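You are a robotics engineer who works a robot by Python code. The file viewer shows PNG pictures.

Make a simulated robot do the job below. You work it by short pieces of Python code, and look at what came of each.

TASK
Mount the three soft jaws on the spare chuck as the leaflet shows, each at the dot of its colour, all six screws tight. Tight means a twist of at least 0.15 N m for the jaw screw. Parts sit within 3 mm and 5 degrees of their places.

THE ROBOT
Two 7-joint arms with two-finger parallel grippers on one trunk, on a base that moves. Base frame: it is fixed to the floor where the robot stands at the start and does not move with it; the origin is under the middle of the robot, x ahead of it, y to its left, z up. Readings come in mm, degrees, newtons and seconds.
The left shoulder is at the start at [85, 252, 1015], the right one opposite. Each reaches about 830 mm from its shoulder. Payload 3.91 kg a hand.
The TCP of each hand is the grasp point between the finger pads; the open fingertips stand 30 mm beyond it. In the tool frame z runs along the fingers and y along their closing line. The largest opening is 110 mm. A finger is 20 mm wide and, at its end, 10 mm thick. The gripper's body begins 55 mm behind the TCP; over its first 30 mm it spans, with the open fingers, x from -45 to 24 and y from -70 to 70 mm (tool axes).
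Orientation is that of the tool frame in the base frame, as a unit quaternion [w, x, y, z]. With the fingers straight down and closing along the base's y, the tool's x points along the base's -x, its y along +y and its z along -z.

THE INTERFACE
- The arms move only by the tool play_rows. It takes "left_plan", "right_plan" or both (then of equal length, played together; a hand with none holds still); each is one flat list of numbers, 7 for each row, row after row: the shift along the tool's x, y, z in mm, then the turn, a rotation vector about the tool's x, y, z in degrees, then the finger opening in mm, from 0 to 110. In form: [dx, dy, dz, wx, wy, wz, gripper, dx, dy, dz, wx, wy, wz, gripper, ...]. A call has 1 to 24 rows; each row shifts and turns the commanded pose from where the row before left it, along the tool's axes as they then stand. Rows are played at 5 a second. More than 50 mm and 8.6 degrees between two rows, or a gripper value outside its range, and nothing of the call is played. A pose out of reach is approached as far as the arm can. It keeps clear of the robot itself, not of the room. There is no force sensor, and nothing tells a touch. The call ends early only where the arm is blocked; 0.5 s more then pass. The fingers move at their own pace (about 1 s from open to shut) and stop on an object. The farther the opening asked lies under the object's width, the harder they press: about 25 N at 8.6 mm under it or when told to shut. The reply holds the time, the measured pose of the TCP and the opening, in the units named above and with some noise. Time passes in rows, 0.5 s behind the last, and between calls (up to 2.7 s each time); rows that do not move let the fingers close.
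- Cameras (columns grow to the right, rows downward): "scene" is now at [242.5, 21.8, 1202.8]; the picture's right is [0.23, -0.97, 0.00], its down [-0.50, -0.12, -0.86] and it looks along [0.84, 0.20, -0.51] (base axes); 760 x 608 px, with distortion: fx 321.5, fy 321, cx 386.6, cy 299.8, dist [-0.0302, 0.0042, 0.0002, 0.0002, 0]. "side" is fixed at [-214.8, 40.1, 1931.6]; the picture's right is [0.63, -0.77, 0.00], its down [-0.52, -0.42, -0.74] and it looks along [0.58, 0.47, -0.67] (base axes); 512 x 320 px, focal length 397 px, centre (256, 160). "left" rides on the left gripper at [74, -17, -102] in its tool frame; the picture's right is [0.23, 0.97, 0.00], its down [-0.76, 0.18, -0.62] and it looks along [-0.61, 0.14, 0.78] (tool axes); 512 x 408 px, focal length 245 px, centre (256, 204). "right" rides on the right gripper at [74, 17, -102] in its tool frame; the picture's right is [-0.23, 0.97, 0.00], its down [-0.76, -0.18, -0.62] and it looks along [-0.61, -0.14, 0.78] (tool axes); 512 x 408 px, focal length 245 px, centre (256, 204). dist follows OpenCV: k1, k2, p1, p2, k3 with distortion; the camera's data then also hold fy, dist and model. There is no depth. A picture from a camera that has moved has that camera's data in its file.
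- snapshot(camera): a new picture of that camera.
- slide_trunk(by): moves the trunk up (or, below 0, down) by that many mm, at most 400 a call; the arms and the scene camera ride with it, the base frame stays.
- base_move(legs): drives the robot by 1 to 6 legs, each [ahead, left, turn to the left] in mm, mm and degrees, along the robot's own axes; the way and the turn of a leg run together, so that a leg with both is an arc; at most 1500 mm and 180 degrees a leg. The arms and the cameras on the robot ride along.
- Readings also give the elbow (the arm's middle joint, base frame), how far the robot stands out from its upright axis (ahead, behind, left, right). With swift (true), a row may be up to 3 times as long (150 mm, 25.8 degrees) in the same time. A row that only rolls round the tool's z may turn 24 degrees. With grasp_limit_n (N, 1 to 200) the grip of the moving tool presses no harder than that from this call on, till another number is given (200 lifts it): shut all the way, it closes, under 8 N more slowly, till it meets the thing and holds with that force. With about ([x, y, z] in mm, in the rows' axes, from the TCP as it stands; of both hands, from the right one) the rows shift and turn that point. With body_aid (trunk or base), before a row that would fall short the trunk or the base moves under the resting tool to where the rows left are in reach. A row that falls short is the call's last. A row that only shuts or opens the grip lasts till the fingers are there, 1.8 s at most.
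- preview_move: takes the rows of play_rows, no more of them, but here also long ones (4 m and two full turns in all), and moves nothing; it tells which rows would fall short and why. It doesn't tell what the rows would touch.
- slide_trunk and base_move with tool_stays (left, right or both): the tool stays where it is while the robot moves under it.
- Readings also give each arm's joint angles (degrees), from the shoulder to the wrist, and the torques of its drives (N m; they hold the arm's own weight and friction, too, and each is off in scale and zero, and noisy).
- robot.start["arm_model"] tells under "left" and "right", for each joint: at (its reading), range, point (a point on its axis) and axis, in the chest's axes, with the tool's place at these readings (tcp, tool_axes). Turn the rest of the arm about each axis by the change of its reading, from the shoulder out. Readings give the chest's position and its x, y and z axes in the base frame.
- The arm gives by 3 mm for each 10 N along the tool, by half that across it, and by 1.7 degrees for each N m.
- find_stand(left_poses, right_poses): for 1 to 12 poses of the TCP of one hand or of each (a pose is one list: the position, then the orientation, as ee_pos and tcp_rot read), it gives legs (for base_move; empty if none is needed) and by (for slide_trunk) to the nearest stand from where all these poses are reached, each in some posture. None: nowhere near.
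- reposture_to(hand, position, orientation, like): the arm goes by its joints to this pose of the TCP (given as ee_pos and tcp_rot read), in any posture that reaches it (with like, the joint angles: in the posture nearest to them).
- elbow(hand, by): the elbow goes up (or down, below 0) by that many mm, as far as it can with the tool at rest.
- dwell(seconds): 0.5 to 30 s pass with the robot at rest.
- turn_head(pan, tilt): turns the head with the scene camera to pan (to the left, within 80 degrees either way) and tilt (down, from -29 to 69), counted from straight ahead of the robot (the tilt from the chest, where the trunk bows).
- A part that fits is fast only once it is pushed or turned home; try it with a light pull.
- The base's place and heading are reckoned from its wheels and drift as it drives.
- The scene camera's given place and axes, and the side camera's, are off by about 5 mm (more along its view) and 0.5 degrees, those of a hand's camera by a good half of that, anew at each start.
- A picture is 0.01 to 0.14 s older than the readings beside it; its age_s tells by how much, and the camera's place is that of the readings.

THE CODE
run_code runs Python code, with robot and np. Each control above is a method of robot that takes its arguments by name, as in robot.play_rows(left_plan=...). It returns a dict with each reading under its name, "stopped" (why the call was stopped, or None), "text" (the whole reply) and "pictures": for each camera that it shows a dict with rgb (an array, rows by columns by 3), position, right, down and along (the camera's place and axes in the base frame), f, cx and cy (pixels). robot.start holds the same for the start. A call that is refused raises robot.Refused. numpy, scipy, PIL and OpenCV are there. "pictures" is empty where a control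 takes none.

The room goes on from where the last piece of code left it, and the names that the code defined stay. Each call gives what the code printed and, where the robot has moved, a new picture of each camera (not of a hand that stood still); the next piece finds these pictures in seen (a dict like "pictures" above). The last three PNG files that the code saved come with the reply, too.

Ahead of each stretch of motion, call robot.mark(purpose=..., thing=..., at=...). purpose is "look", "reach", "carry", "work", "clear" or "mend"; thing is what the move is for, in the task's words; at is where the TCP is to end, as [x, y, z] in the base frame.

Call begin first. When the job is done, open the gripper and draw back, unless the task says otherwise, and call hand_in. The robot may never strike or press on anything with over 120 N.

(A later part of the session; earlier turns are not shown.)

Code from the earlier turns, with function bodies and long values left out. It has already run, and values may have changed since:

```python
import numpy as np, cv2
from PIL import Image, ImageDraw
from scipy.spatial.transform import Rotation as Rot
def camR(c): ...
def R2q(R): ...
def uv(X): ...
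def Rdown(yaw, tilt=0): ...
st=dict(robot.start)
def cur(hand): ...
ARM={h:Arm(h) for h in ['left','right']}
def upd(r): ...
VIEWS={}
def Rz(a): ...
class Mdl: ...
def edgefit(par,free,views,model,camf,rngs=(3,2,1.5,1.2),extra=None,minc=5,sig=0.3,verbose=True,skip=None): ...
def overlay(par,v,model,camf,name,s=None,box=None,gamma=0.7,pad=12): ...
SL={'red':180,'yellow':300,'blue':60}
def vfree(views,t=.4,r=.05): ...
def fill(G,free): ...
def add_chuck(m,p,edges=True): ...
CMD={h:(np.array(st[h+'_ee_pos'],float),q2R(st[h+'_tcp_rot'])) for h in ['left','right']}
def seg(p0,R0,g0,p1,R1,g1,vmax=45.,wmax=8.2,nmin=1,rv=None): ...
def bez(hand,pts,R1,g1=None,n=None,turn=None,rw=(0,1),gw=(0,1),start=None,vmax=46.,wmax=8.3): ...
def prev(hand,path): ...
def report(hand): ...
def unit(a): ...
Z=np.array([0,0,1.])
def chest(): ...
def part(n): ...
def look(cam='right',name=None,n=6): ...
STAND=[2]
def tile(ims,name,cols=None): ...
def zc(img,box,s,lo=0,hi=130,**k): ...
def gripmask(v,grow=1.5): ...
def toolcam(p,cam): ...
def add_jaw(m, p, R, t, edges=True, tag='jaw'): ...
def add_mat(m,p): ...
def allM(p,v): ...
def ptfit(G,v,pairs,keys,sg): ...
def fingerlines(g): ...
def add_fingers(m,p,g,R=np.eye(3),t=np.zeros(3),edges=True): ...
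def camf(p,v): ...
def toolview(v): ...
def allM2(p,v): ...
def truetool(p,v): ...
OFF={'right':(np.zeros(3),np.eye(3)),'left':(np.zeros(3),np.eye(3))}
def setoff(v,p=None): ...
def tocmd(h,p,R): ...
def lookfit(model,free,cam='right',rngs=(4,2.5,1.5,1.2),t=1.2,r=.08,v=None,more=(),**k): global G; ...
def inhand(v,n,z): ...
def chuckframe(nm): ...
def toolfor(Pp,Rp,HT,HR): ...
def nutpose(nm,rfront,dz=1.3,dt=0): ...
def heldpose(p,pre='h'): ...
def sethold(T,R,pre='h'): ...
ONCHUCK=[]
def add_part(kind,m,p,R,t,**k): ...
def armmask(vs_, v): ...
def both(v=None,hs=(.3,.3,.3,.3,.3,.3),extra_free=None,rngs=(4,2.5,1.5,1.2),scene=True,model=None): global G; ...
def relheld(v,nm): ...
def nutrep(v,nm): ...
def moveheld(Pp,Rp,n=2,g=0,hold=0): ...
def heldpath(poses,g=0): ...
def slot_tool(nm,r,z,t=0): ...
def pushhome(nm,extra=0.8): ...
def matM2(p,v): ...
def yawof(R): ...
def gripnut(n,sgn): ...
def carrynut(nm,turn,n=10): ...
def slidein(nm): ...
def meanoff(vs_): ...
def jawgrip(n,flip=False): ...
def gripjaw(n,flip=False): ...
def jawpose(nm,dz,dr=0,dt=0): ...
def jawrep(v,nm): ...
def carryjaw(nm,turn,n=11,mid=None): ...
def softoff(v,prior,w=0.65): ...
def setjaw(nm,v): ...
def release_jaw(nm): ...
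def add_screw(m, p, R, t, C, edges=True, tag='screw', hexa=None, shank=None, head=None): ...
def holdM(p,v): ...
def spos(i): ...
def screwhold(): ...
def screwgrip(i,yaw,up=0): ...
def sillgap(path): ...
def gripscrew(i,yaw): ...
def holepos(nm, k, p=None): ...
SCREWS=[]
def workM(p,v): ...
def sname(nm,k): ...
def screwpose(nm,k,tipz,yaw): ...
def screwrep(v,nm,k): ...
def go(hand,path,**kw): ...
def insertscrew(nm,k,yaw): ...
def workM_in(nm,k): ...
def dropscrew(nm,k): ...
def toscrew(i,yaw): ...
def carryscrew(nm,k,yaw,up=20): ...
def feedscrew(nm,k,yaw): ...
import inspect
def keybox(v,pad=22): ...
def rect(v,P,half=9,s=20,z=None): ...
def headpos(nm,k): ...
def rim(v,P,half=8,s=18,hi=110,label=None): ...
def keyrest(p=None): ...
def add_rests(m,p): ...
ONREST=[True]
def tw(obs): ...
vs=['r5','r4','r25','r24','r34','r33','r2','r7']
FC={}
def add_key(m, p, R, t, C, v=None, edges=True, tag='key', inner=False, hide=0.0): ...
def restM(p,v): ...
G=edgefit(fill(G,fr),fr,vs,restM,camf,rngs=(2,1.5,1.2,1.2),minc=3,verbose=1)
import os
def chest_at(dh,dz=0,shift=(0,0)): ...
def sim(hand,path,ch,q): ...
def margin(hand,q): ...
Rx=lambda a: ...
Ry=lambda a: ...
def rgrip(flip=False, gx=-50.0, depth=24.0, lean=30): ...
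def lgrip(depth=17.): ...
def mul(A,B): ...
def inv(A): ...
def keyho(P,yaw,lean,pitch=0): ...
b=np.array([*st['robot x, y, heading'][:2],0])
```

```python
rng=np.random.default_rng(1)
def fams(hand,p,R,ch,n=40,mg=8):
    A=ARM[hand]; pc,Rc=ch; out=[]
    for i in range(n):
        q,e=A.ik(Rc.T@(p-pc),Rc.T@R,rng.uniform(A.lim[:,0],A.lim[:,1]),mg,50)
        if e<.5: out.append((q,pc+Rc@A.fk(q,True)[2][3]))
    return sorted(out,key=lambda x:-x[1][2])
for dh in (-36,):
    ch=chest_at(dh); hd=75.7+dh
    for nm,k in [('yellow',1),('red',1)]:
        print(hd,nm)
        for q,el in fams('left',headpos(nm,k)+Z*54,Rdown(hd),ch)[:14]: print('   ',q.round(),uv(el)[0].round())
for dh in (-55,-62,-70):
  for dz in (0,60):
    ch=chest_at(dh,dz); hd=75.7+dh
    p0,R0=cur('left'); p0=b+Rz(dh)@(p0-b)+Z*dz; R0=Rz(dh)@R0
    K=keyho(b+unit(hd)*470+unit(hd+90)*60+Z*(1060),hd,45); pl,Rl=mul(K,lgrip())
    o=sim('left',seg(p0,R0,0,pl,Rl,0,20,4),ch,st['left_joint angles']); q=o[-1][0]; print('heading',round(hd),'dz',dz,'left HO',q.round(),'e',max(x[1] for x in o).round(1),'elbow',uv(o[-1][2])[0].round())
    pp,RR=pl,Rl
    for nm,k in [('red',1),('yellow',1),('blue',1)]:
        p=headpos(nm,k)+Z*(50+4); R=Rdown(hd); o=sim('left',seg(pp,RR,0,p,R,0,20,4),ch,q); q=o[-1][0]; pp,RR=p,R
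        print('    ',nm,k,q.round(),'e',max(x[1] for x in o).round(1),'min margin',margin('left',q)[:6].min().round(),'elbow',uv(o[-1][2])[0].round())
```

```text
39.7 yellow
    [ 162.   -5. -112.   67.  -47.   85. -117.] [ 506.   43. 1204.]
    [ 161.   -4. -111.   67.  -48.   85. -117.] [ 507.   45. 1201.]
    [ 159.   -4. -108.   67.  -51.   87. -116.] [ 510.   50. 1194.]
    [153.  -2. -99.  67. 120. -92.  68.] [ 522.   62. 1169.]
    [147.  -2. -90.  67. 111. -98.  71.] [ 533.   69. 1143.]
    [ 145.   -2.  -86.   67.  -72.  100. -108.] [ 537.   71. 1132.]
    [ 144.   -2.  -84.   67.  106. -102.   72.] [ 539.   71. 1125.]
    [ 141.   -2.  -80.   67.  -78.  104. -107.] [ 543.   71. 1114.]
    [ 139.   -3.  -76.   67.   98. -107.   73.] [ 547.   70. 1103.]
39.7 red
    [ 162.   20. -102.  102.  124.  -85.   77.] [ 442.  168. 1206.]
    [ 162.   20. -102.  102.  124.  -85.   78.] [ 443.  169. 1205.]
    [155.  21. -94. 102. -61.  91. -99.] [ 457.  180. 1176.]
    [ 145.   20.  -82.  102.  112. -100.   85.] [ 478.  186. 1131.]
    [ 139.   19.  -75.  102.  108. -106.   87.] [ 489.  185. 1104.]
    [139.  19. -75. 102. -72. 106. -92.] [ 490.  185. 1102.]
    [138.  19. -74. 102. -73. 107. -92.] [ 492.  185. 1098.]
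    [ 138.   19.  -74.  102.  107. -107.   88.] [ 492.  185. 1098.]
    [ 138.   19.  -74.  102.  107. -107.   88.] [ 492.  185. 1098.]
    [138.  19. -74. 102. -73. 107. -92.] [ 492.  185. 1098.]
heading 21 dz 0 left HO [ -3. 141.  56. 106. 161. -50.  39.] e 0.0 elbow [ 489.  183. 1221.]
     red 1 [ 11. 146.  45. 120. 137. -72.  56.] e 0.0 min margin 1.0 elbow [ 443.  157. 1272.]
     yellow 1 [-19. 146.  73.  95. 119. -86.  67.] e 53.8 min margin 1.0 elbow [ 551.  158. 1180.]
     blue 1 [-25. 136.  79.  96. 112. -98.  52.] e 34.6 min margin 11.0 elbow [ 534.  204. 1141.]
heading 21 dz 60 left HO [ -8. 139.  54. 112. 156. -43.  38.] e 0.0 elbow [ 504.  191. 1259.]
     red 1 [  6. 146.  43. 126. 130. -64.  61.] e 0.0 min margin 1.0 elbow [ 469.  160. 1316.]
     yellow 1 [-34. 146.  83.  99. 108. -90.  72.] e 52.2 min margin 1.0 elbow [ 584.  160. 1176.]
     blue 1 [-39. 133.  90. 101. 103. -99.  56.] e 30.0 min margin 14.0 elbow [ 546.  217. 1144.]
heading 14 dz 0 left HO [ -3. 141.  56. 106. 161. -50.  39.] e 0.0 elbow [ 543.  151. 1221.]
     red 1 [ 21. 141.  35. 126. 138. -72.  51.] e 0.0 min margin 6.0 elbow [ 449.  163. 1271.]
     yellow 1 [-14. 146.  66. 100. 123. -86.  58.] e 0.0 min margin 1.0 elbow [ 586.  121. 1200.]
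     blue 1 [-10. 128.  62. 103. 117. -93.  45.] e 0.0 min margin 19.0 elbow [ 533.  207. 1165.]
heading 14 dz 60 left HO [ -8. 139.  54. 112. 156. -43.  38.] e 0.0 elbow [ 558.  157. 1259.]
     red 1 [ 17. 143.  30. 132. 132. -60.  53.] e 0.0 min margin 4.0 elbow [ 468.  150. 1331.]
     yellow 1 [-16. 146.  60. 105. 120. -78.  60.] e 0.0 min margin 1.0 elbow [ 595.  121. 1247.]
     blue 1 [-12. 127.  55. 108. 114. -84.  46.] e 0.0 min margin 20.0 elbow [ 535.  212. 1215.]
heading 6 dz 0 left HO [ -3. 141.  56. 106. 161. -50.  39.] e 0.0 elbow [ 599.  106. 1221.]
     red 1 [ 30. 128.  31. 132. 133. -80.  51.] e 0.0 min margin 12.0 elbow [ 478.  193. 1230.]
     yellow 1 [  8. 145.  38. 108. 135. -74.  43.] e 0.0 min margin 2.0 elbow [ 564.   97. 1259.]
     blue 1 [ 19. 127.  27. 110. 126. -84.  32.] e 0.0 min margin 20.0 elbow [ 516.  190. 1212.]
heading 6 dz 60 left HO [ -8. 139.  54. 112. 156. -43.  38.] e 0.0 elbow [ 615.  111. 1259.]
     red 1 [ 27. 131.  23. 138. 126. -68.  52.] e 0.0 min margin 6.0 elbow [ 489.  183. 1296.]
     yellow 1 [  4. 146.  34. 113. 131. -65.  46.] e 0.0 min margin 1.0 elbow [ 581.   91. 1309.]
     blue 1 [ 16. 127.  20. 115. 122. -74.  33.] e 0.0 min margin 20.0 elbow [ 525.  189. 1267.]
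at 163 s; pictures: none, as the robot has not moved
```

```python
def showsim(tag,hand,o):
    q=np.array([x[0] for x in o]); el=np.array([uv(x[2])[0] for x in o])
    print('  %-10s'%tag,'end',q[-1].round(),'e',max(x[1] for x in o).round(1),'min margins',np.min([margin(hand,x) for x in q],0).round(),'elbow end',el[-1].round(),'max u',el[el[:,0].argmax()].round())
    return q[-1]
for dh in (-30,-34,-38):
    hd=75.7+dh; print('heading',hd)
    q=st['right_joint angles']; p0,R0=cur('right'); o=[]
    for f_ in np.linspace(0,1,10)[1:]:
        o+=sim('right',[(p0,R0)],chest_at(dh*f_),q); q=o[-1][0]
    q=showsim('turn','right',o); ch=chest_at(dh)
    pk,Rk=mul(keyrest(),rgrip()); ph=pk-Rk[:,2]*25
    path=bez('right',[p0+Z*20+(pk-p0)*[.3,.3,0],ph-Rk[:,2]*60,ph],Rk,24,turn=-165-55,start=(p0,R0,24))+[(pk,Rk,0)]
    q=showsim('pick','right',sim('right',path,ch,q))
    for lean,rr,zz in ((45,470,1050),(60,470,1050),(50,520,1040)):
        K=keyho(b+unit(hd)*rr+Z*zz,hd,lean); pr,Rr=mul(K,rgrip())
        path=bez('right',[pk+Z*120,pr+Z*20+(pk-pr)*[.3,.3,0],pr],Rr,0,turn=165+hd,start=(pk,Rk,0))
        showsim('HO %d'%lean,'right',sim('right',path,ch,q))
        pl,Rl=mul(K,lgrip()); A=ARM['left']; p1=headpos('red',1)+Z*54
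        ql,e=A.ik(ch[1].T@(p1-ch[0]),ch[1].T@Rdown(hd),[155,20,-94,102,120,-90,80],5)
        showsim('left HO','left',sim('left',seg(p1,Rdown(hd),0,pl,Rl,0,20,4),ch,ql))
    pp=p1; o=[]
    for nm,k in [('red',1),('yellow',1),('yellow',-1),('blue',-1),('blue',1),('red',-1)]:
        p=headpos(nm,k)+Z*60; o+=sim('left',seg(pp,Rdown(hd),0,p,Rdown(hd),0,20,4),ch,ql); ql=o[-1][0]; pp=p
    showsim('screws','left',o)
```

```text
heading 45.7
  turn       end [ 142.   18.  -83.   98.  -97.   90. -109.] e 0.0 min margins [25. 41. 63. 19. 67. 15. 63.] elbow end [ 760. -373. 1114.] max u [ 837. -333. 1093.]
  pick       end [ 139.   26. -108.   69.  -84.  112.   69.] e 0.0 min margins [26. 41. 39. 47. 68.  1. 70.] elbow end [ 776. -414. 1083.] max u [ 776. -414. 1083.]
  HO 45      end [ 125.   41.  -75.  102.  -42.   41. -134.] e 0.0 min margins [10. 49. 36. 18. 43.  3. 38.] elbow end [ 783. -498. 1024.] max u [ 783. -498. 1024.]
  left HO    end [142.  36. -80. 105. 123. -62.  72.] e 0.0 min margins [15. 38. 54. 39. 41. 27. 90.] elbow end [ 363.  266. 1105.] max u [ 429.  174. 1178.]
  HO 60      end [ 132.   37.  -75.   98.  -53.   54. -122.] e 0.0 min margins [12. 49. 37. 25. 55.  3. 50.] elbow end [ 782. -475. 1059.] max u [ 782. -475. 1059.]
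  left HO    end [133.  42. -75. 110. 124. -50.  66.] e 0.0 min margins [15. 38. 54. 34. 40. 28. 90.] elbow end [ 341.  287. 1060.] max u [ 429.  175. 1178.]
  HO 50      end [ 126.   35.  -75.   89.  -44.   50. -137.] e 0.0 min margins [12. 49. 37. 25. 46.  3. 35.] elbow end [ 785. -462. 1028.] max u [ 785. -462. 1028.]
  left HO    end [136.  35. -79.  97. 124. -61.  62.] e 0.0 min margins [16. 38. 54. 46. 40. 27. 91.] elbow end [ 377.  265. 1080.] max u [ 430.  174. 1177.]
  screws     end [155.  10. -95.  90. 120. -91.  79.] e 0.0 min margins [14. 11. 49. 49. 44. 18. 90.] elbow end [ 446.  150. 1181.] max u [ 505.   37. 1158.]
heading 41.7
  turn       end [ 142.   13.  -83.   93.  -97.   88. -111.] e 0.0 min margins [25. 36. 63. 20. 67. 15. 61.] elbow end [ 743. -377. 1115.] max u [ 837. -334. 1093.]
  pick       end [ 138.   18. -107.   61.  -85.  112.   65.] e 0.0 min margins [26. 35. 40. 52. 68.  1. 68.] elbow end [ 760. -405. 1079.] max u [ 760. -411. 1083.]
  HO 45      end [ 125.   41.  -75.  102.  -42.   41. -134.] e 0.0 min margins [11. 41. 37. 20. 42.  3. 38.] elbow end [ 766. -534. 1024.] max u [ 766. -534. 1024.]
  left HO    end [142.  36. -80. 105. 123. -62.  71.] e 0.0 min margins [15. 43. 54. 39. 41. 27. 91.] elbow end [ 400.  258. 1106.] max u [ 444.  183. 1176.]
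  HO 60      end [ 132.   37.  -75.   98.  -53.   54. -121.] e 0.0 min margins [13. 42. 38. 27. 55.  4. 51.] elbow end [ 767. -511. 1058.] max u [ 767. -511. 1058.]
  left HO    end [133.  42. -76. 110. 125. -49.  66.] e 0.0 min margins [15. 43. 54. 34. 39. 27. 91.] elbow end [ 380.  280. 1062.] max u [ 443.  184. 1175.]
  HO 50      end [ 126.   35.  -74.   89.  -44.   50. -137.] e 0.0 min margins [13. 42. 37. 28. 46.  3. 35.] elbow end [ 771. -498. 1028.] max u [ 771. -498. 1028.]
  left HO    end [137.  35. -79.  97. 124. -61.  62.] e 0.0 min margins [15. 43. 54. 44. 40. 27. 92.] elbow end [ 413.  256. 1082.] max u [ 445.  183. 1175.]
  screws     end [155.  16. -95.  94. 119. -91.  78.] e 0.0 min margins [14. 18. 49. 44. 44. 19. 91.] elbow end [ 458.  162. 1180.] max u [ 518.   55. 1162.]
heading 37.7
  turn       end [ 142.    7.  -83.   89.  -97.   87. -114.] e 0.0 min margins [25. 30. 63. 20. 67. 15. 58.] elbow end [ 726. -381. 1115.] max u [ 836. -334. 1094.]
  pick       end [ 136.   10. -106.   53.  -87.  112.   61.] e 0.0 min margins [27. 29. 41. 46. 67.  1. 65.] elbow end [ 741. -394. 1073.] max u [ 741. -403. 1083.]
  HO 45      end [ 125.   41.  -75.  102.  -42.   41. -134.] e 0.0 min margins [12. 34. 37. 22. 42.  4. 38.] elbow end [ 747. -569. 1024.] max u [ 747. -569. 1024.]
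  left HO    end [143.  36. -81. 105. 123. -62.  71.] e 0.0 min margins [15. 48. 54. 39. 41. 26. 92.] elbow end [ 436.  246. 1108.] max u [ 459.  190. 1173.]
  HO 60      end [ 132.   37.  -75.   98.  -53.   54. -121.] e 0.0 min margins [14. 34. 39. 29. 55.  4. 51.] elbow end [ 749. -546. 1058.] max u [ 749. -546. 1058.]
  left HO    end [134.  42. -77. 110. 125. -49.  66.] e 0.0 min margins [15. 48. 54. 34. 39. 27. 92.] elbow end [ 417.  270. 1064.] max u [ 458.  192. 1172.]
  HO 50      end [ 126.   35.  -74.   89.  -44.   50. -137.] e 0.0 min margins [14. 34. 38. 30. 46.  4. 35.] elbow end [ 754. -534. 1028.] max u [ 754. -534. 1028.]
  left HO    end [137.  35. -80.  97. 124. -61.  62.] e 0.0 min margins [15. 48. 54. 40. 40. 26. 93.] elbow end [ 449.  243. 1083.] max u [ 460.  190. 1172.]
  screws     end [156.  21. -95.  99. 119. -92.  77.] e 0.0 min margins [14. 24. 49. 40. 44. 18. 92.] elbow end [ 471.  173. 1178.] max u [ 531.   71. 1165.]
at 163 s; pictures: none, as the robot has not moved
```

```python
D=[]
for v,w in VIEWS.items():
    if w['cam']=='scene' and w['stand']==2:
        c=w['c']; R=camR(c); D.append((c['position'],R,v))
R0_=D[-1][1]
for p,R,v in sorted(D,key=lambda x:x[0][2])[::3]: print(v,(Rz(-75.7)@(p-b)).round(1),(Rz(-75.7)@Rot.from_matrix(R.T@R0_).as_rotvec(degrees=True)).round(2))
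pk,Rk=mul(keyrest(),rgrip())
P=lambda p,R:[float(x) for x in p]+[float(x) for x in R2q(R)]
K=keyho(b+unit(42)*470+Z*1060,42,60)
r=robot.find_stand(left_poses=[P(headpos(nm,1)+Z*54,Rdown(42)) for nm in('red','yellow','blue')]+[P(*mul(K,lgrip()))],right_poses=[P(pk,Rk),P(*mul(K,rgrip()))])
print(r['text'])
```

```text
s64 [ 208.6  -75.3 1190.2] [ 0. -0. -0.]
s52 [ 208.3  -75.3 1192.1] [ 0.  0. -0.]
s58 [ 207.1  -74.3 1192.1] [-0.05 -0.05 -0.01]
s13 [ 208.   -75.2 1192.4] [-0. -0.  0.]
s90 [ 207.9  -75.2 1192.8] [-0. -0.  0.]
scene2 [ 207.5  -75.2 1194. ] [-0. -0.  0.]
s36 [ 207.6  -75.2 1194.4] [-0.    0.01 -0.  ]
s73 [ 207.4  -75.4 1194.7] [ 0.01 -0.   -0.  ]
s48 [ 207.3  -75.2 1195. ] [-0. -0.  0.]
s104 [ 207.1  -75.3 1195.5] [0. 0. 0.]
s6 [ 206.9  -75.2 1196.2] [-0. -0. -0.]
legs: [[0.0, 0.0, -30.0]]
by: 100.0
at 163 s; pictures: scene, side
```

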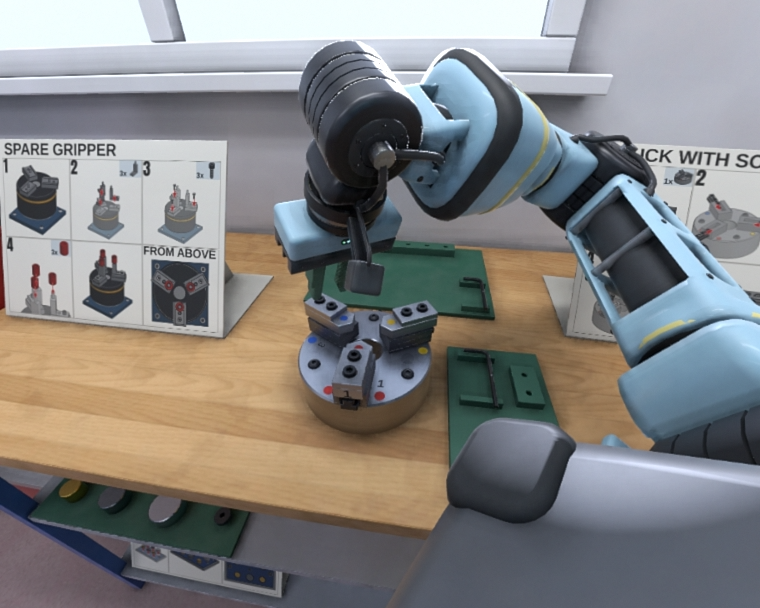

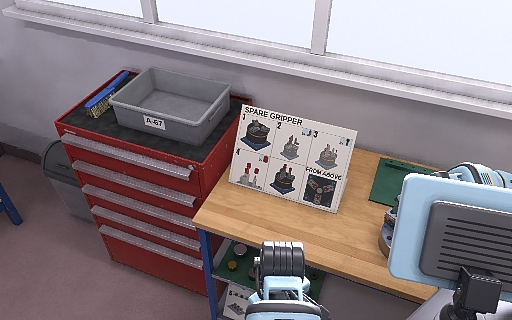

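```python
for dh,dz,bk in ((-30,100,30),(-33,100,30),(-33,100,50),(-33,70,20)):
    hd=75.7+dh; ch=chest_at(dh,dz,-bk*unit(hd)[:2]); print('heading',hd,dz,bk)
    A=ARM['right']; q=np.array(st['right_joint angles']); p0,R0=A.fk(q); p0=ch[0]+ch[1]@p0; R0=ch[1]@R0
    ph=pk-Rk[:,2]*25
    path=bez('right',[p0+(pk-p0)*[.4,.4,0],ph-Rk[:,2]*70,ph],Rk,24,turn=-165-yawof(R0),start=(p0,R0,24))+[(pk,Rk,0)]
    q=showsim('pick','right',sim('right',path,ch,q))
    K=keyho(b+unit(hd)*470+Z*1060,hd,55); pr,Rr=mul(K,rgrip())
    path=bez('right',[pk+Z*120,pr+Z*20+(pk-pr)*[.3,.3,0],pr],Rr,0,turn=165+hd,start=(pk,Rk,0))
    showsim('HO','right',sim('right',path,ch,q))
    pl,Rl=mul(K,lgrip()); A=ARM['left']; p1=headpos('red',1)+Z*54
    ql,e=A.ik(ch[1].T@(p1-ch[0]),ch[1].T@Rdown(hd),[145,20,-94,102,120,-90,80],5)
    pp=p1; o=[]; q_=ql
    for nm,k in [('red',1),('yellow',1),('yellow',-1),('blue',-1),('blue',1),('red',-1)]:
        p=headpos(nm,k)+Z*60; o+=sim('left',seg(pp,Rdown(hd),0,p,Rdown(hd),0,20,4),ch,q_); q_=o[-1][0]; pp=p
    showsim('screws','left',o)
    q1=showsim('left pre','left',sim('left',seg(p1,Rdown(hd),0,pl-Rl[:,2]*110,Rl,0,20,4),ch,ql))
q0=np.array(st['left_joint angles'])
for f_ in np.linspace(0,1,9):
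    p,R,Pj,_=A.fk(q0+(q1-q0)*f_,True); print(round(f_,2),'tcp',uv(ch[0]+ch[1]@p)[0].round(),'wrist',uv(ch[0]+ch[1]@Pj[5])[0].round(),'elbow',uv(ch[0]+ch[1]@Pj[3])[0].round(),(ch[1]@R)[:,2].round(2))
```

```text
heading 45.7 100 30
  pick       end [ 122.   21.  -95.   56. -102.  110.   63.] e 0.0 min margins [24. 42. 52. 19. 61.  3. 85.] elbow end [ 751. -398. 1095.] max u [ 757. -455. 1150.]
  HO         end [ 123.   38.  -81.   96.  -48.   45. -138.] e 0.0 min margins [27. 45. 44. 23. 35.  5. 34.] elbow end [ 759. -493. 1110.] max u [ 759. -493. 1110.]
  screws     end [144.  10. -98.  91. 108. -85.  79.] e 0.0 min margins [26. 11. 47. 47. 55. 25. 90.] elbow end [ 444.  149. 1219.] max u [ 499.   33. 1197.]
  left pre   end [130.  51. -74. 106. 129. -62.  54.] e 0.0 min margins [26. 39. 50. 37. 35. 33. 91.] elbow end [ 267.  292. 1143.] max u [ 422.  177. 1218.]
heading 42.7 100 30
  pick       end [ 122.   15.  -96.   49. -103.  109.   60.] e 0.0 min margins [24. 35. 51. 19. 61.  4. 85.] elbow end [ 735. -388. 1094.] max u [ 746. -456. 1152.]
  HO         end [ 123.   38.  -82.   96.  -48.   45. -138.] e 0.0 min margins [27. 39. 44. 24. 36.  6. 34.] elbow end [ 746. -519. 1111.] max u [ 746. -519. 1111.]
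  screws     end [144.  14. -98.  94. 108. -85.  78.] e 0.0 min margins [25. 16. 47. 44. 56. 26. 91.] elbow end [ 453.  158. 1219.] max u [ 509.   47. 1200.]
  left pre   end [130.  51. -74. 106. 129. -61.  54.] e 0.0 min margins [26. 43. 50. 37. 35. 33. 92.] elbow end [ 297.  290. 1144.] max u [ 433.  184. 1217.]
heading 42.7 100 50
  pick       end [ 121.    9.  -96.   36. -104.  108.   53.] e 0.0 min margins [24. 29. 51. 19. 60.  6. 85.] elbow end [ 706. -364. 1092.] max u [ 727. -468. 1159.]
  HO         end [ 122.   35.  -80.   91.  -48.   48. -140.] e 0.0 min margins [28. 34. 44. 29. 36.  8. 32.] elbow end [ 730. -515. 1106.] max u [ 730. -515. 1106.]
  screws     end [143.  13. -98.  90. 108. -86.  75.] e 0.0 min margins [26. 14. 47. 48. 56. 25. 94.] elbow end [ 440.  145. 1214.] max u [ 495.   27. 1194.]
  left pre   end [129.  49. -74. 101. 129. -63.  51.] e 0.0 min margins [27. 42. 50. 41. 35. 32. 95.] elbow end [ 291.  277. 1143.] max u [ 419.  172. 1213.]
heading 42.7 70 20
  pick       end [ 125.   18.  -96.   55. -100.  112.   63.] e 0.0 min margins [24. 38. 51. 19. 63.  1. 85.] elbow end [ 749. -398. 1082.] max u [ 754. -457. 1135.]
  HO         end [ 124.   38.  -78.   98.  -50.   47. -132.] e 0.0 min margins [25. 42. 45. 23. 40.  3. 40.] elbow end [ 755. -517. 1089.] max u [ 755. -517. 1089.]
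  screws     end [147.  15. -96.  95. 111. -88.  79.] e 0.0 min margins [23. 16. 49. 44. 53. 23. 90.] elbow end [ 456.  161. 1205.] max u [ 513.   52. 1187.]
  left pre   end [133.  51. -73. 106. 131. -63.  57.] e 0.0 min margins [23. 43. 52. 37. 33. 30. 91.] elbow end [ 305.  293. 1127.] max u [ 436.  187. 1203.]
0.0 tcp [ 436.  156. 1240.] wrist [ 436.  156. 1430.] elbow [ 149.  204. 1326.] [-0.  0. -1.]
0.12 tcp [ 404.  213. 1232.] wrist [ 367.  235. 1416.] elbow [  89.  223. 1282.] [ 0.22 -0.06 -0.97]
0.25 tcp [ 389.  254. 1206.] wrist [ 317.  300. 1375.] elbow [  54.  243. 1224.] [ 0.43 -0.12 -0.89]
0.38 tcp [ 400.  274. 1172.] wrist [ 303.  344. 1319.] elbow [  49.  264. 1163.] [ 0.6  -0.2  -0.78]
0.5 tcp [ 438.  271. 1142.] wrist [ 327.  363. 1266.] elbow [  73.  284. 1110.] [ 0.7  -0.3  -0.65]
0.62 tcp [ 493.  240. 1127.] wrist [ 382.  354. 1230.] elbow [ 120.  301. 1076.] [ 0.73 -0.41 -0.55]
0.75 tcp [ 551.  183. 1125.] wrist [ 451.  315. 1219.] elbow [ 182.  311. 1067.] [ 0.71 -0.51 -0.49]
0.88 tcp [ 599.  108. 1131.] wrist [ 515.  249. 1226.] elbow [ 247.  309. 1085.] [ 0.64 -0.58 -0.5 ]
1.0 tcp [ 630.   27. 1133.] wrist [ 562.  166. 1242.] elbow [ 305.  293. 1127.] [ 0.56 -0.6  -0.57]
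at 163 s; pictures: none, as the robot has not moved
```

```python
pk,Rk=mul(keyrest(),rgrip())
robot.mark(purpose='reach',thing='hex key',at=[float(x) for x in pk])
r=upd(robot.slide_trunk(by=90)); print(r['stopped']); print({k:st[k] for k in ['left_ee_pos','right_ee_pos','right_elbow','chest position','chest axes','left_joint angles','right_joint angles']})
if r['stopped'] is None and st['right_elbow'][2]>1150 and st['right_ee_pos'][2]>1070:
    r=upd(robot.base_move(legs=[[0,0,-31]])); print(r['stopped'],st['robot x, y, heading'])
    r=upd(robot.turn_head(pan=-8,tilt=44)); print(r['stopped'])
    print({k:st[k] for k in ['left_ee_pos','right_ee_pos','right_elbow','chest position','chest axes','left_joint angles','right_joint angles']})
for h in('left','right'): CMD[h]=cur(h)
```

```text
None
{'left_ee_pos': [118.0, 247.6, 1260.2], 'right_ee_pos': [716.7, 187.6, 1091.7], 'right_elbow': [890.1, -48.5, 1116.0], 'chest position': [337.1, -139.2, 1109.5], 'chest axes': [[0.2171, 0.8406, -0.4962], [-0.9682, 0.25, 0.0], [0.124, 0.4804, 0.8682]], 'left_joint angles': [24.1, 137.8, 38.4, 97.9, 143.3, -103.4, 34.4], 'right_joint angles': [119.2, 55.0, -56.9, 124.6, -99.5, 114.7, -97.8]}
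at 165 s; pictures: scene, right, left, side
```

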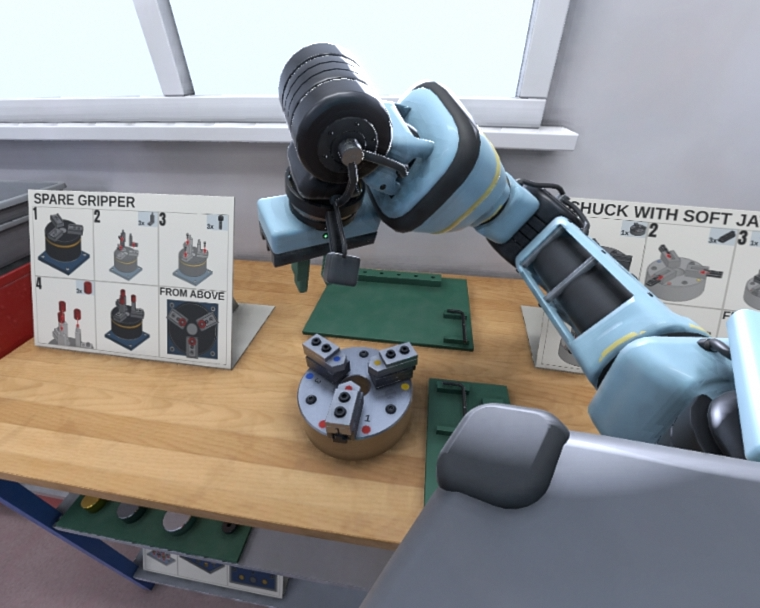

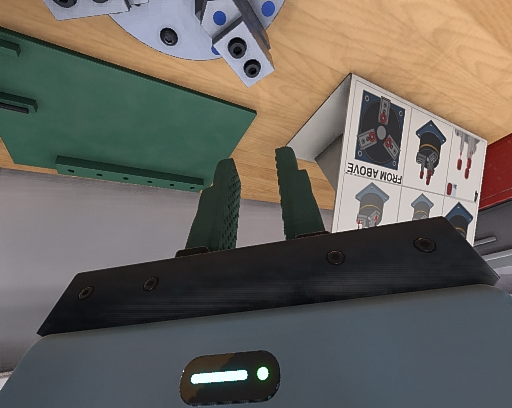

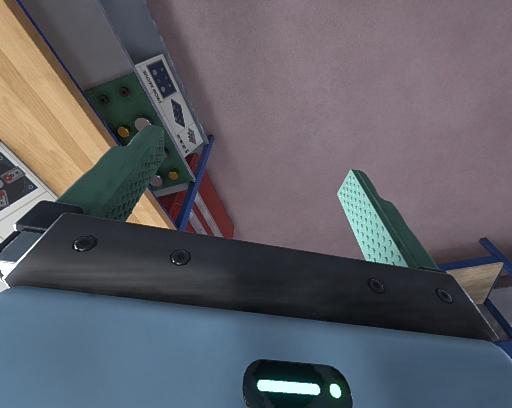

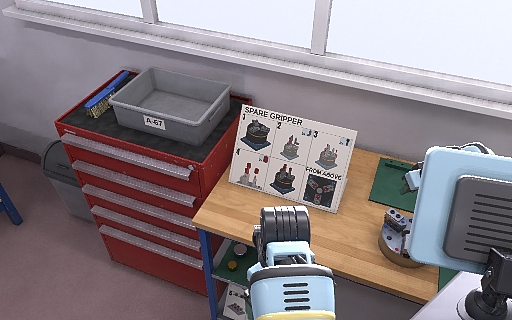

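```python
r=upd(robot.base_move(legs=[[0,0,-31]],tool_stays='right')); print(r['stopped'],st['robot x, y, heading'])
r=upd(robot.turn_head(pan=-8,tilt=44)); print(r['stopped'])
print({k:st[k] for k in ['left_ee_pos','right_ee_pos','right_elbow','chest position','chest axes','left_joint angles','right_joint angles']})
for h in('left','right'): CMD[h]=cur(h)
```

```text
None [323.5, -193.4, 45.2]
None
{'left_ee_pos': [364.8, 292.1, 1260.5], 'right_ee_pos': [711.1, 192.5, 1091.3], 'right_elbow': [817.7, -115.9, 1138.0], 'chest position': [362.5, -151.6, 1110.3], 'chest axes': [[0.6099, 0.6179, -0.4962], [-0.7117, 0.7025, 0.0], [0.3485, 0.3531, 0.8682]], 'left_joint angles': [24.2, 137.9, 38.5, 97.9, 143.3, -103.5, 34.5], 'right_joint angles': [124.3, 12.7, -67.2, 93.8, -108.8, 102.9, -114.8]}
at 171 s; pictures: scene, right, left, side
```

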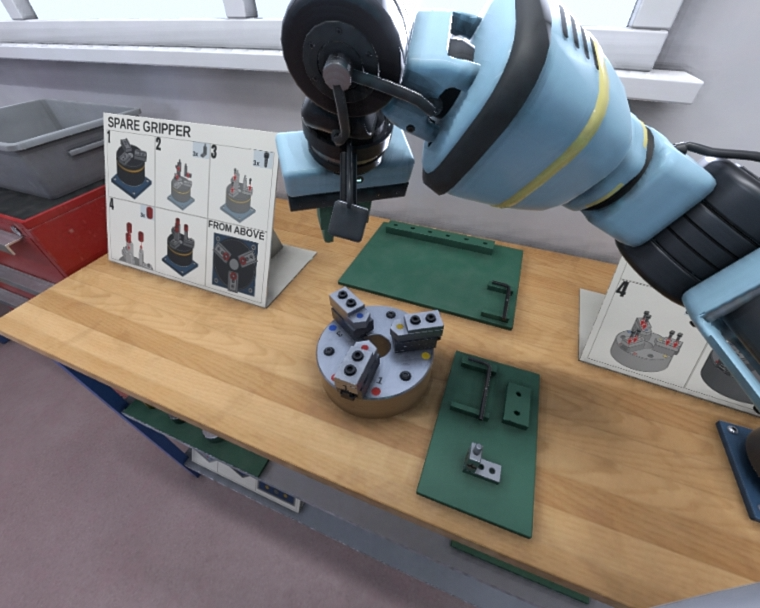

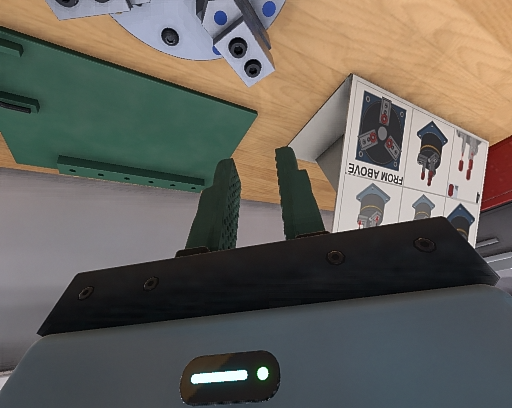

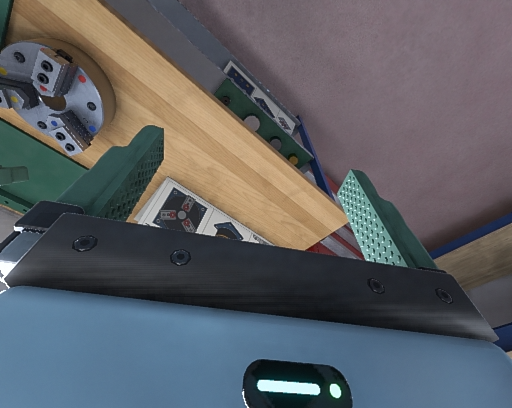

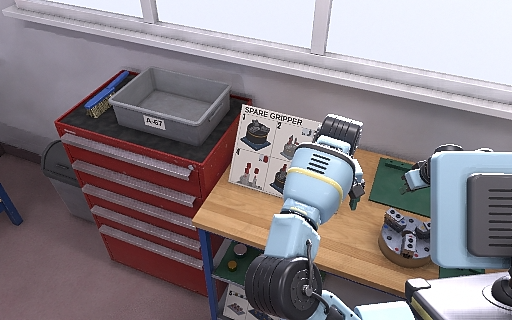

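```python
STAND[0]=3
vr=look('right'); vsn=look('scene'); vl=look('left')
VIEWS[vr]['mask']=gripmask(vr); VIEWS[vl]['mask']=gripmask(vl)
def merge(*ms):
    return ms
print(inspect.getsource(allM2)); m_=restM(G,vsn); print(type(m_), [type(x) for x in m_] if isinstance(m_,tuple) else vars(m_).keys())
# initial guess from the tool that stayed
a=-0.0; G.update(st3_0=5.6,st3_1=-4.9,st3_2=0.)
def worldM(p,v):
    m=Mdl(); add_chuck(m,p); C=camf(p,v)['position']
    for kind,pre,nm in ONCHUCK:
        o,Rc=np.array([p['cx'],p['cy'],p['cz']]),Rz(p['ca']+SL[nm])
        add_part(kind,m,p,Rc@Rz(p[pre+'a']+(180 if kind=='jaw' else 0)),o+Rc@np.array([p[pre+'r'],p[pre+'t'],p[pre+'z']]),tag=pre)
    for nm,k in SCREWS:
        pre=sname(nm,k); add_screw(m,p,np.eye(3),holepos(nm,k,p)+[p[pre+'x'],p[pre+'y'],p[pre+'z']],C,tag=pre,head=max(.5,p[pre+'z']))
    add_mat(m,p); add_rests(m,p)
    if ONREST[0]: t,R=keyrest(p); add_key(m,p,R,t,C,v)
    return m.done()
tile([overlay(G,vsn,worldM,camf,None,box=(300,210,540,420),s=4),overlay(G,vr,worldM,camf,None,box=(0,0,300,210),s=3)],'a.png')
```

```text
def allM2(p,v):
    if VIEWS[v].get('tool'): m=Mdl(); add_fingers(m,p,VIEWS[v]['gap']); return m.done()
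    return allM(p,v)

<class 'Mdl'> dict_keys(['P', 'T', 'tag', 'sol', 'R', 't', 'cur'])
at 171 s; pictures: a.png
```

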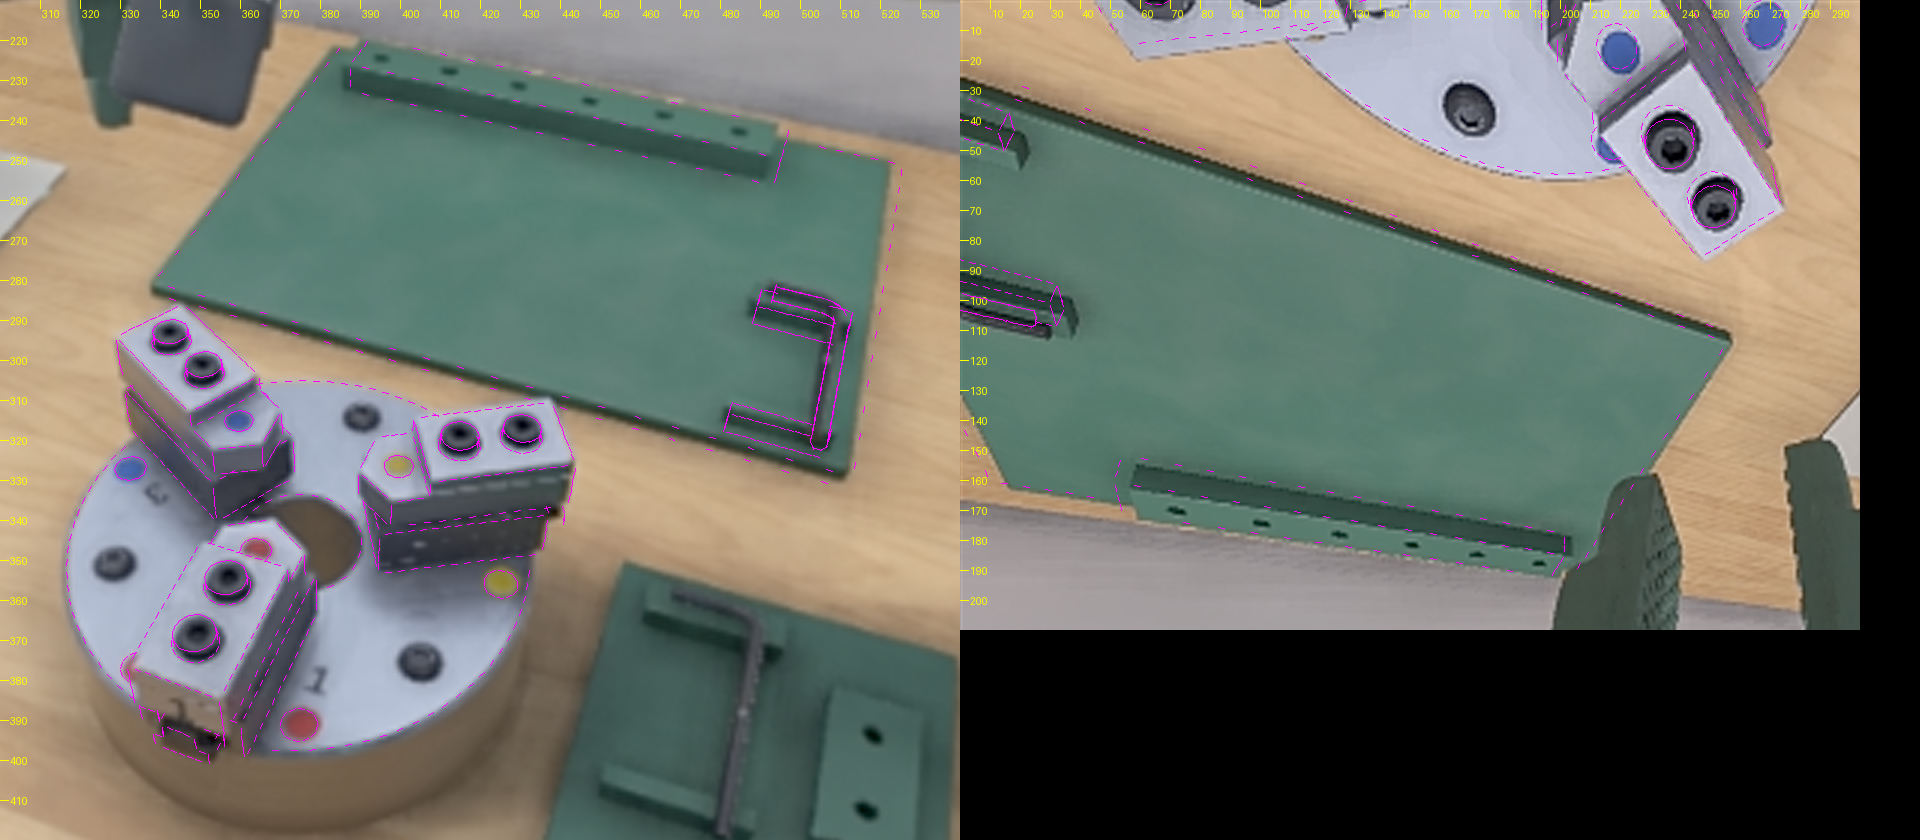

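```python
a=-0.8; piv=np.array([702.5,145.7,0]); t_=np.array([708.1,140.8,0])-Rz(-a)@piv
G.update(st3_0=t_[0],st3_1=t_[1],st3_2=-a); FC.clear()
fr={'st3_0':(None,30),'st3_1':(None,30),'st3_2':(None,3)}
G=edgefit(fill(G,fr),fr,[vsn,vr],worldM,camf,rngs=(4,3,2,1.5),minc=3,verbose=2)
fr.update(vfree([vsn],.8,.06)); fr.update(vfree([vr,vl],1.2,.08))
G=edgefit(fill(G,fr),fr,[vsn,vr,vl],worldM,camf,rngs=(3,2,1.5,1.2),minc=3,verbose=2)
tile([overlay(G,vsn,worldM,camf,None,box=(300,210,540,420),s=4),overlay(G,vl,worldM,camf,None,box=(0,30,140,180),s=6)],'a.png')
```

```text
n {'s107': 1116, 'r106': 428} med|r|px 0.30
st3_0=2.62(0.06), st3_1=5.46(0.24), st3_2=-0.89(0.02)
n {'s107': 1111, 'r106': 435, 'l108': 651} med|r|px 0.19
st3_0=2.33(0.60), st3_1=4.78(0.77), st3_2=-0.88(0.05), _s107_0=0.24(0.61), _s107_1=-0.72(0.47), _s107_2=0.60(0.48), _s107_3=0.00(0.03), _s107_4=0.04(0.04), _s107_5=-0.07(0.04), _r106_0=-0.96(0.62), _r106_1=-0.55(0.35), _r106_2=0.10(0.57), _r106_3=0.04(0.04), _r106_4=-0.05(0.05), _r106_5=-0.19(0.04), _l108_0=2.07(0.70), _l108_1=-0.38(0.67), _l108_2=-1.76(0.61), _l108_3=0.02(0.05), _l108_4=-0.05(0.05), _l108_5=-0.00(0.06)
at 171 s; pictures: a.png
```

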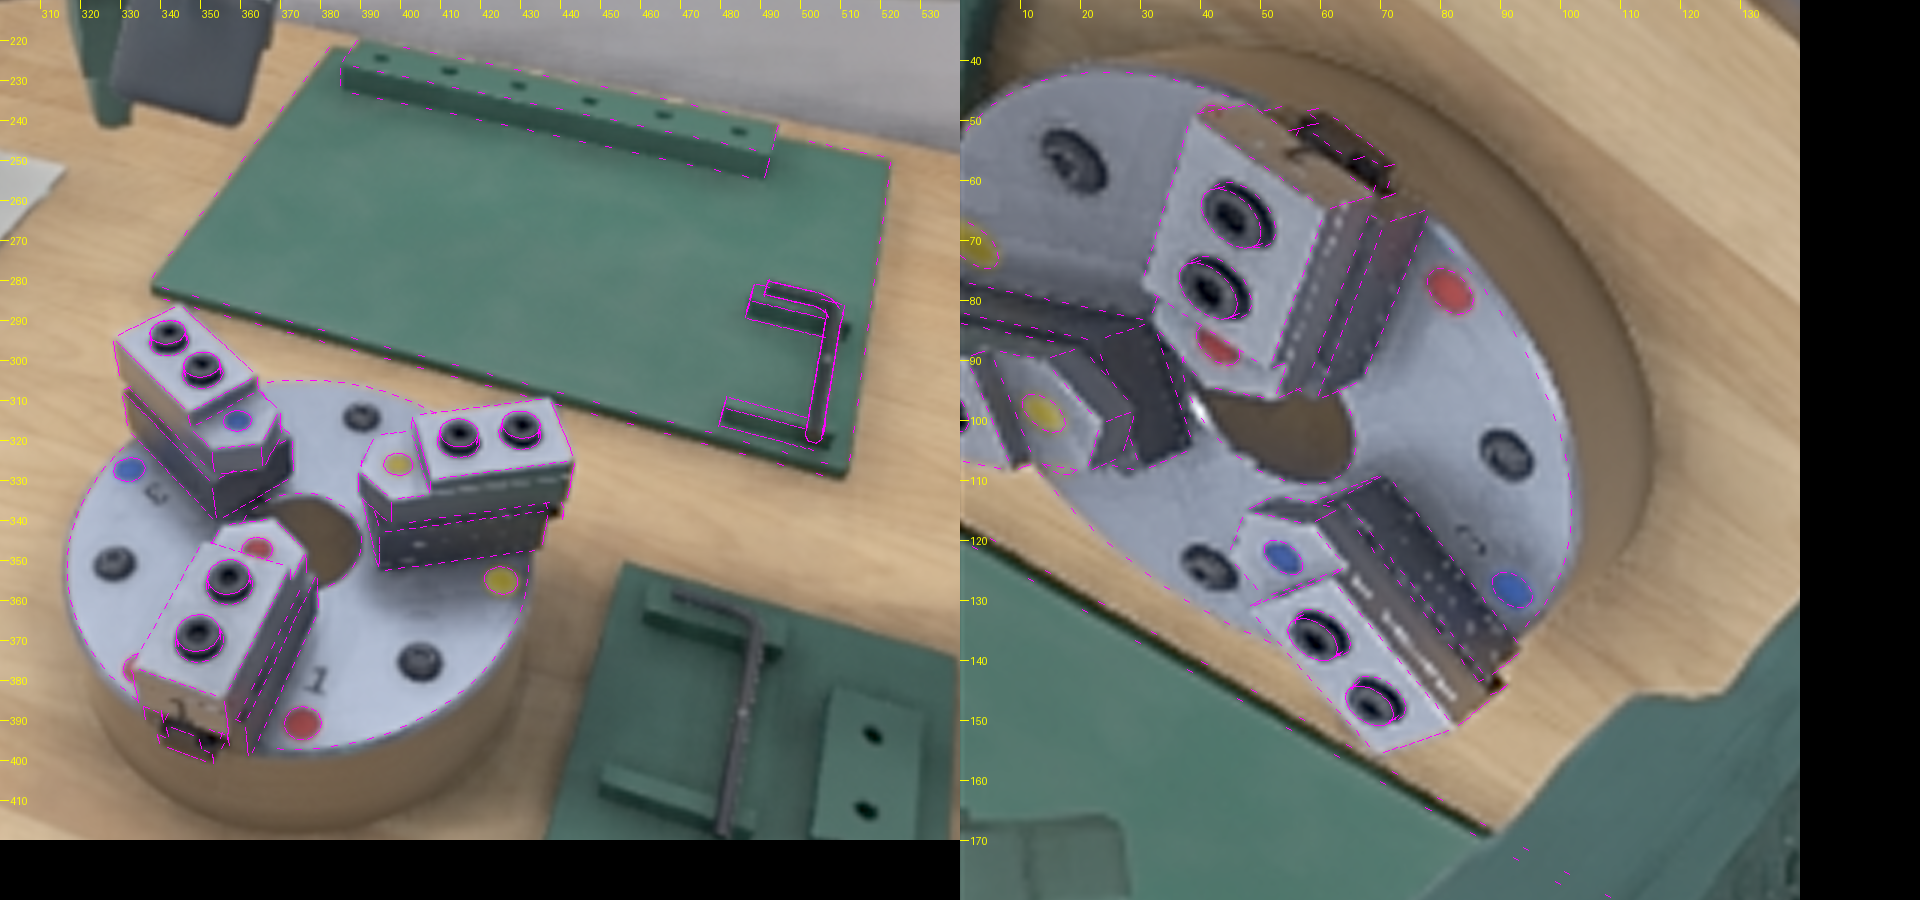

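```python
a=G['st3_2']; t_=np.array([G['st3_0'],G['st3_1'],0]); tonew=lambda X:Rz(-a)@(np.array(X,float)-t_)
for x,y,an in (('cx','cy','ca'),('mx','my','ma'),('kx','ky','ka')):
    G[x],G[y],_=tonew([G[x],G[y],0]); G[an]-=a
t4=tonew([0,0,0]); G.update(st4_0=t4[0],st4_1=t4[1],st4_2=-a)
for v,w in VIEWS.items():
    if w.get('stand')==2: w['stand']=4
for v,w in VIEWS.items():
    if w.get('stand')==3: w['stand']=2
STAND[0]=2; CC=np.array([G['cx'],G['cy'],G['cz']]); b=np.array([*st['robot x, y, heading'][:2],0]); HD=st['robot x, y, heading'][2]
print(CC,G['ca'],keyrest()[0],G['ka']); setoff(vr); setoff(vl)
OFF['right']=(np.array([0,-.5,-1.]),np.eye(3))
pk,Rk=mul(keyrest(),rgrip()); p0,R0=CMD['right']; ph,Rh=tocmd('right',pk-Rk[:,2]*22,Rk)
path=bez('right',[p0+(pk-p0)*[.45,.45,0],ph-Rk[:,2]*70,ph],Rh,22,turn=G['ka']-180-yawof(R0),rw=(0,.97))
print(len(path),prev('right',path+[(*tocmd('right',pk,Rk),22)]),sillgap(path).min()); showsim('pick','right',sim('right',path,chest(),st['right_joint angles']))
for p_,R_,g in path[::3]: print(uv(p_)[0].round(),'cam',uv(p_+R_@[84,17,-102])[0].round(),'wrist',uv(p_-190*R_[:,2])[0].round())
```

```text
[703.6  146.75 904.37] 16.643580281049058 [987.99  48.35 872.49] 16.002905662504627
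true [ 710.47  192.95 1091.66] true-cmd [-0.63  0.45  0.36] [-0.1   0.13 -0.07]
true [ 364.58  291.98 1263.85] true-cmd [-0.22 -0.12  3.35] [0.11 0.04 0.03]
27 every row is in reach 153.0
  pick       end [ 120.   21.  -95.   60. -100.  114.   66.] e 0.0 min margins [45. 36. 52. 51. 54.  1. 65.] elbow end [ 767. -388. 1098.] max u [ 771. -410. 1110.]
[ 742.  -25. 1091.] cam [ 632.  -73. 1148.] wrist [ 676.  -72. 1263.]
[ 761.  -46. 1088.] cam [ 644.  -48. 1152.] wrist [ 691.  -71. 1263.]
[ 785.  -71. 1078.] cam [ 680.  -30. 1148.] wrist [ 717.  -78. 1255.]
[ 812.  -98. 1062.] cam [ 733.  -22. 1138.] wrist [ 746.  -88. 1240.]
[ 839. -123. 1039.] cam [ 796.  -27. 1120.] wrist [ 777. -100. 1217.]
[ 864. -147. 1012.] cam [ 859.  -45. 1098.] wrist [ 806. -108. 1189.]
[ 885. -169.  983.] cam [ 916.  -75. 1073.] wrist [ 836. -112. 1158.]
[ 901. -188.  954.] cam [ 961. -114. 1047.] wrist [ 866. -113. 1125.]
[ 910. -204.  928.] cam [ 989. -156. 1024.] wrist [ 898. -113. 1094.]
at 171 s; pictures: scene, side
```

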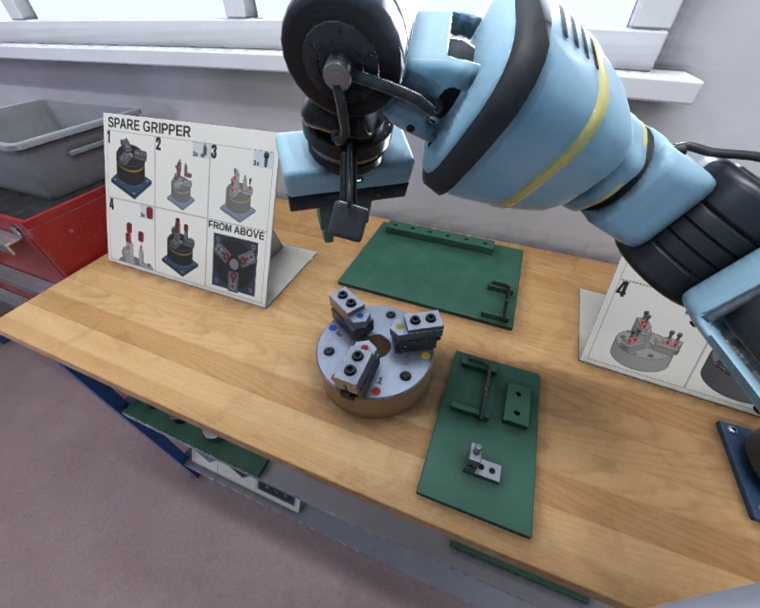

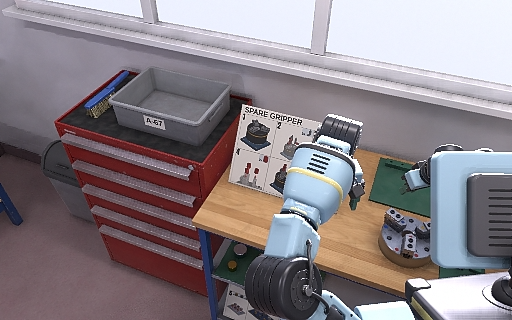

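```python
RG=rgrip(gx=-52.,depth=24.5); pk,Rk=mul(keyrest(),RG)
ph,Rh=tocmd('right',pk-Rk[:,2]*14,Rk)
path=bez('right',[p0+(pk-p0)*[.45,.45,0],ph-Rk[:,2]*70,ph],Rh,18,turn=G['ka']-180-yawof(R0),rw=(0,1),wmax=8.55)
print(len(path)); REST_=path[24:]
robot.mark(purpose='reach',thing='hex key',at=[float(x) for x in pk])
go('right',path[:24])
FC.clear(); v=lookfit(restM,{'kx':(None,.5),'ky':(None,.5),'ka':(None,.3)})
overlay(G,v,restM,camf,'a.png',box=(140,40,400,240),s=5,gamma=.6)
```

```text
26
24 rows: every row is in reach | sill 170.0
right t 176.5 pos [927.4  60.7 922.2] err [-1.23 -0.33  0.09] rot err [-0.13 -0.12 -0.3 ] gap 19.1 
   q [126.8, 22.9, -105.0, 68.1, -93.3, 105.6, 55.5] tq [20.52, -0.55, 7.01, -2.33, -0.28, 0.47, 0.04] elbow uv [ 768.58 -400.26 1131.1 ] chest [362.5, -151.6, 1110.8]
n {'r109': 166} med|r|px 0.26
kx=987.67(0.11), ky=48.73(0.18), ka=15.86(0.14), _r109_0=-1.63(0.25), _r109_1=-1.85(0.30), _r109_2=1.38(0.30), _r109_3=-0.04(0.08), _r109_4=0.01(0.08), _r109_5=-0.04(0.07)
true [927.08  61.08 920.32] true-cmd [-1.55  0.05 -1.79] [-0.1  -0.24 -0.31]
at 177 s; pictures: scene, right, side, a.png
```

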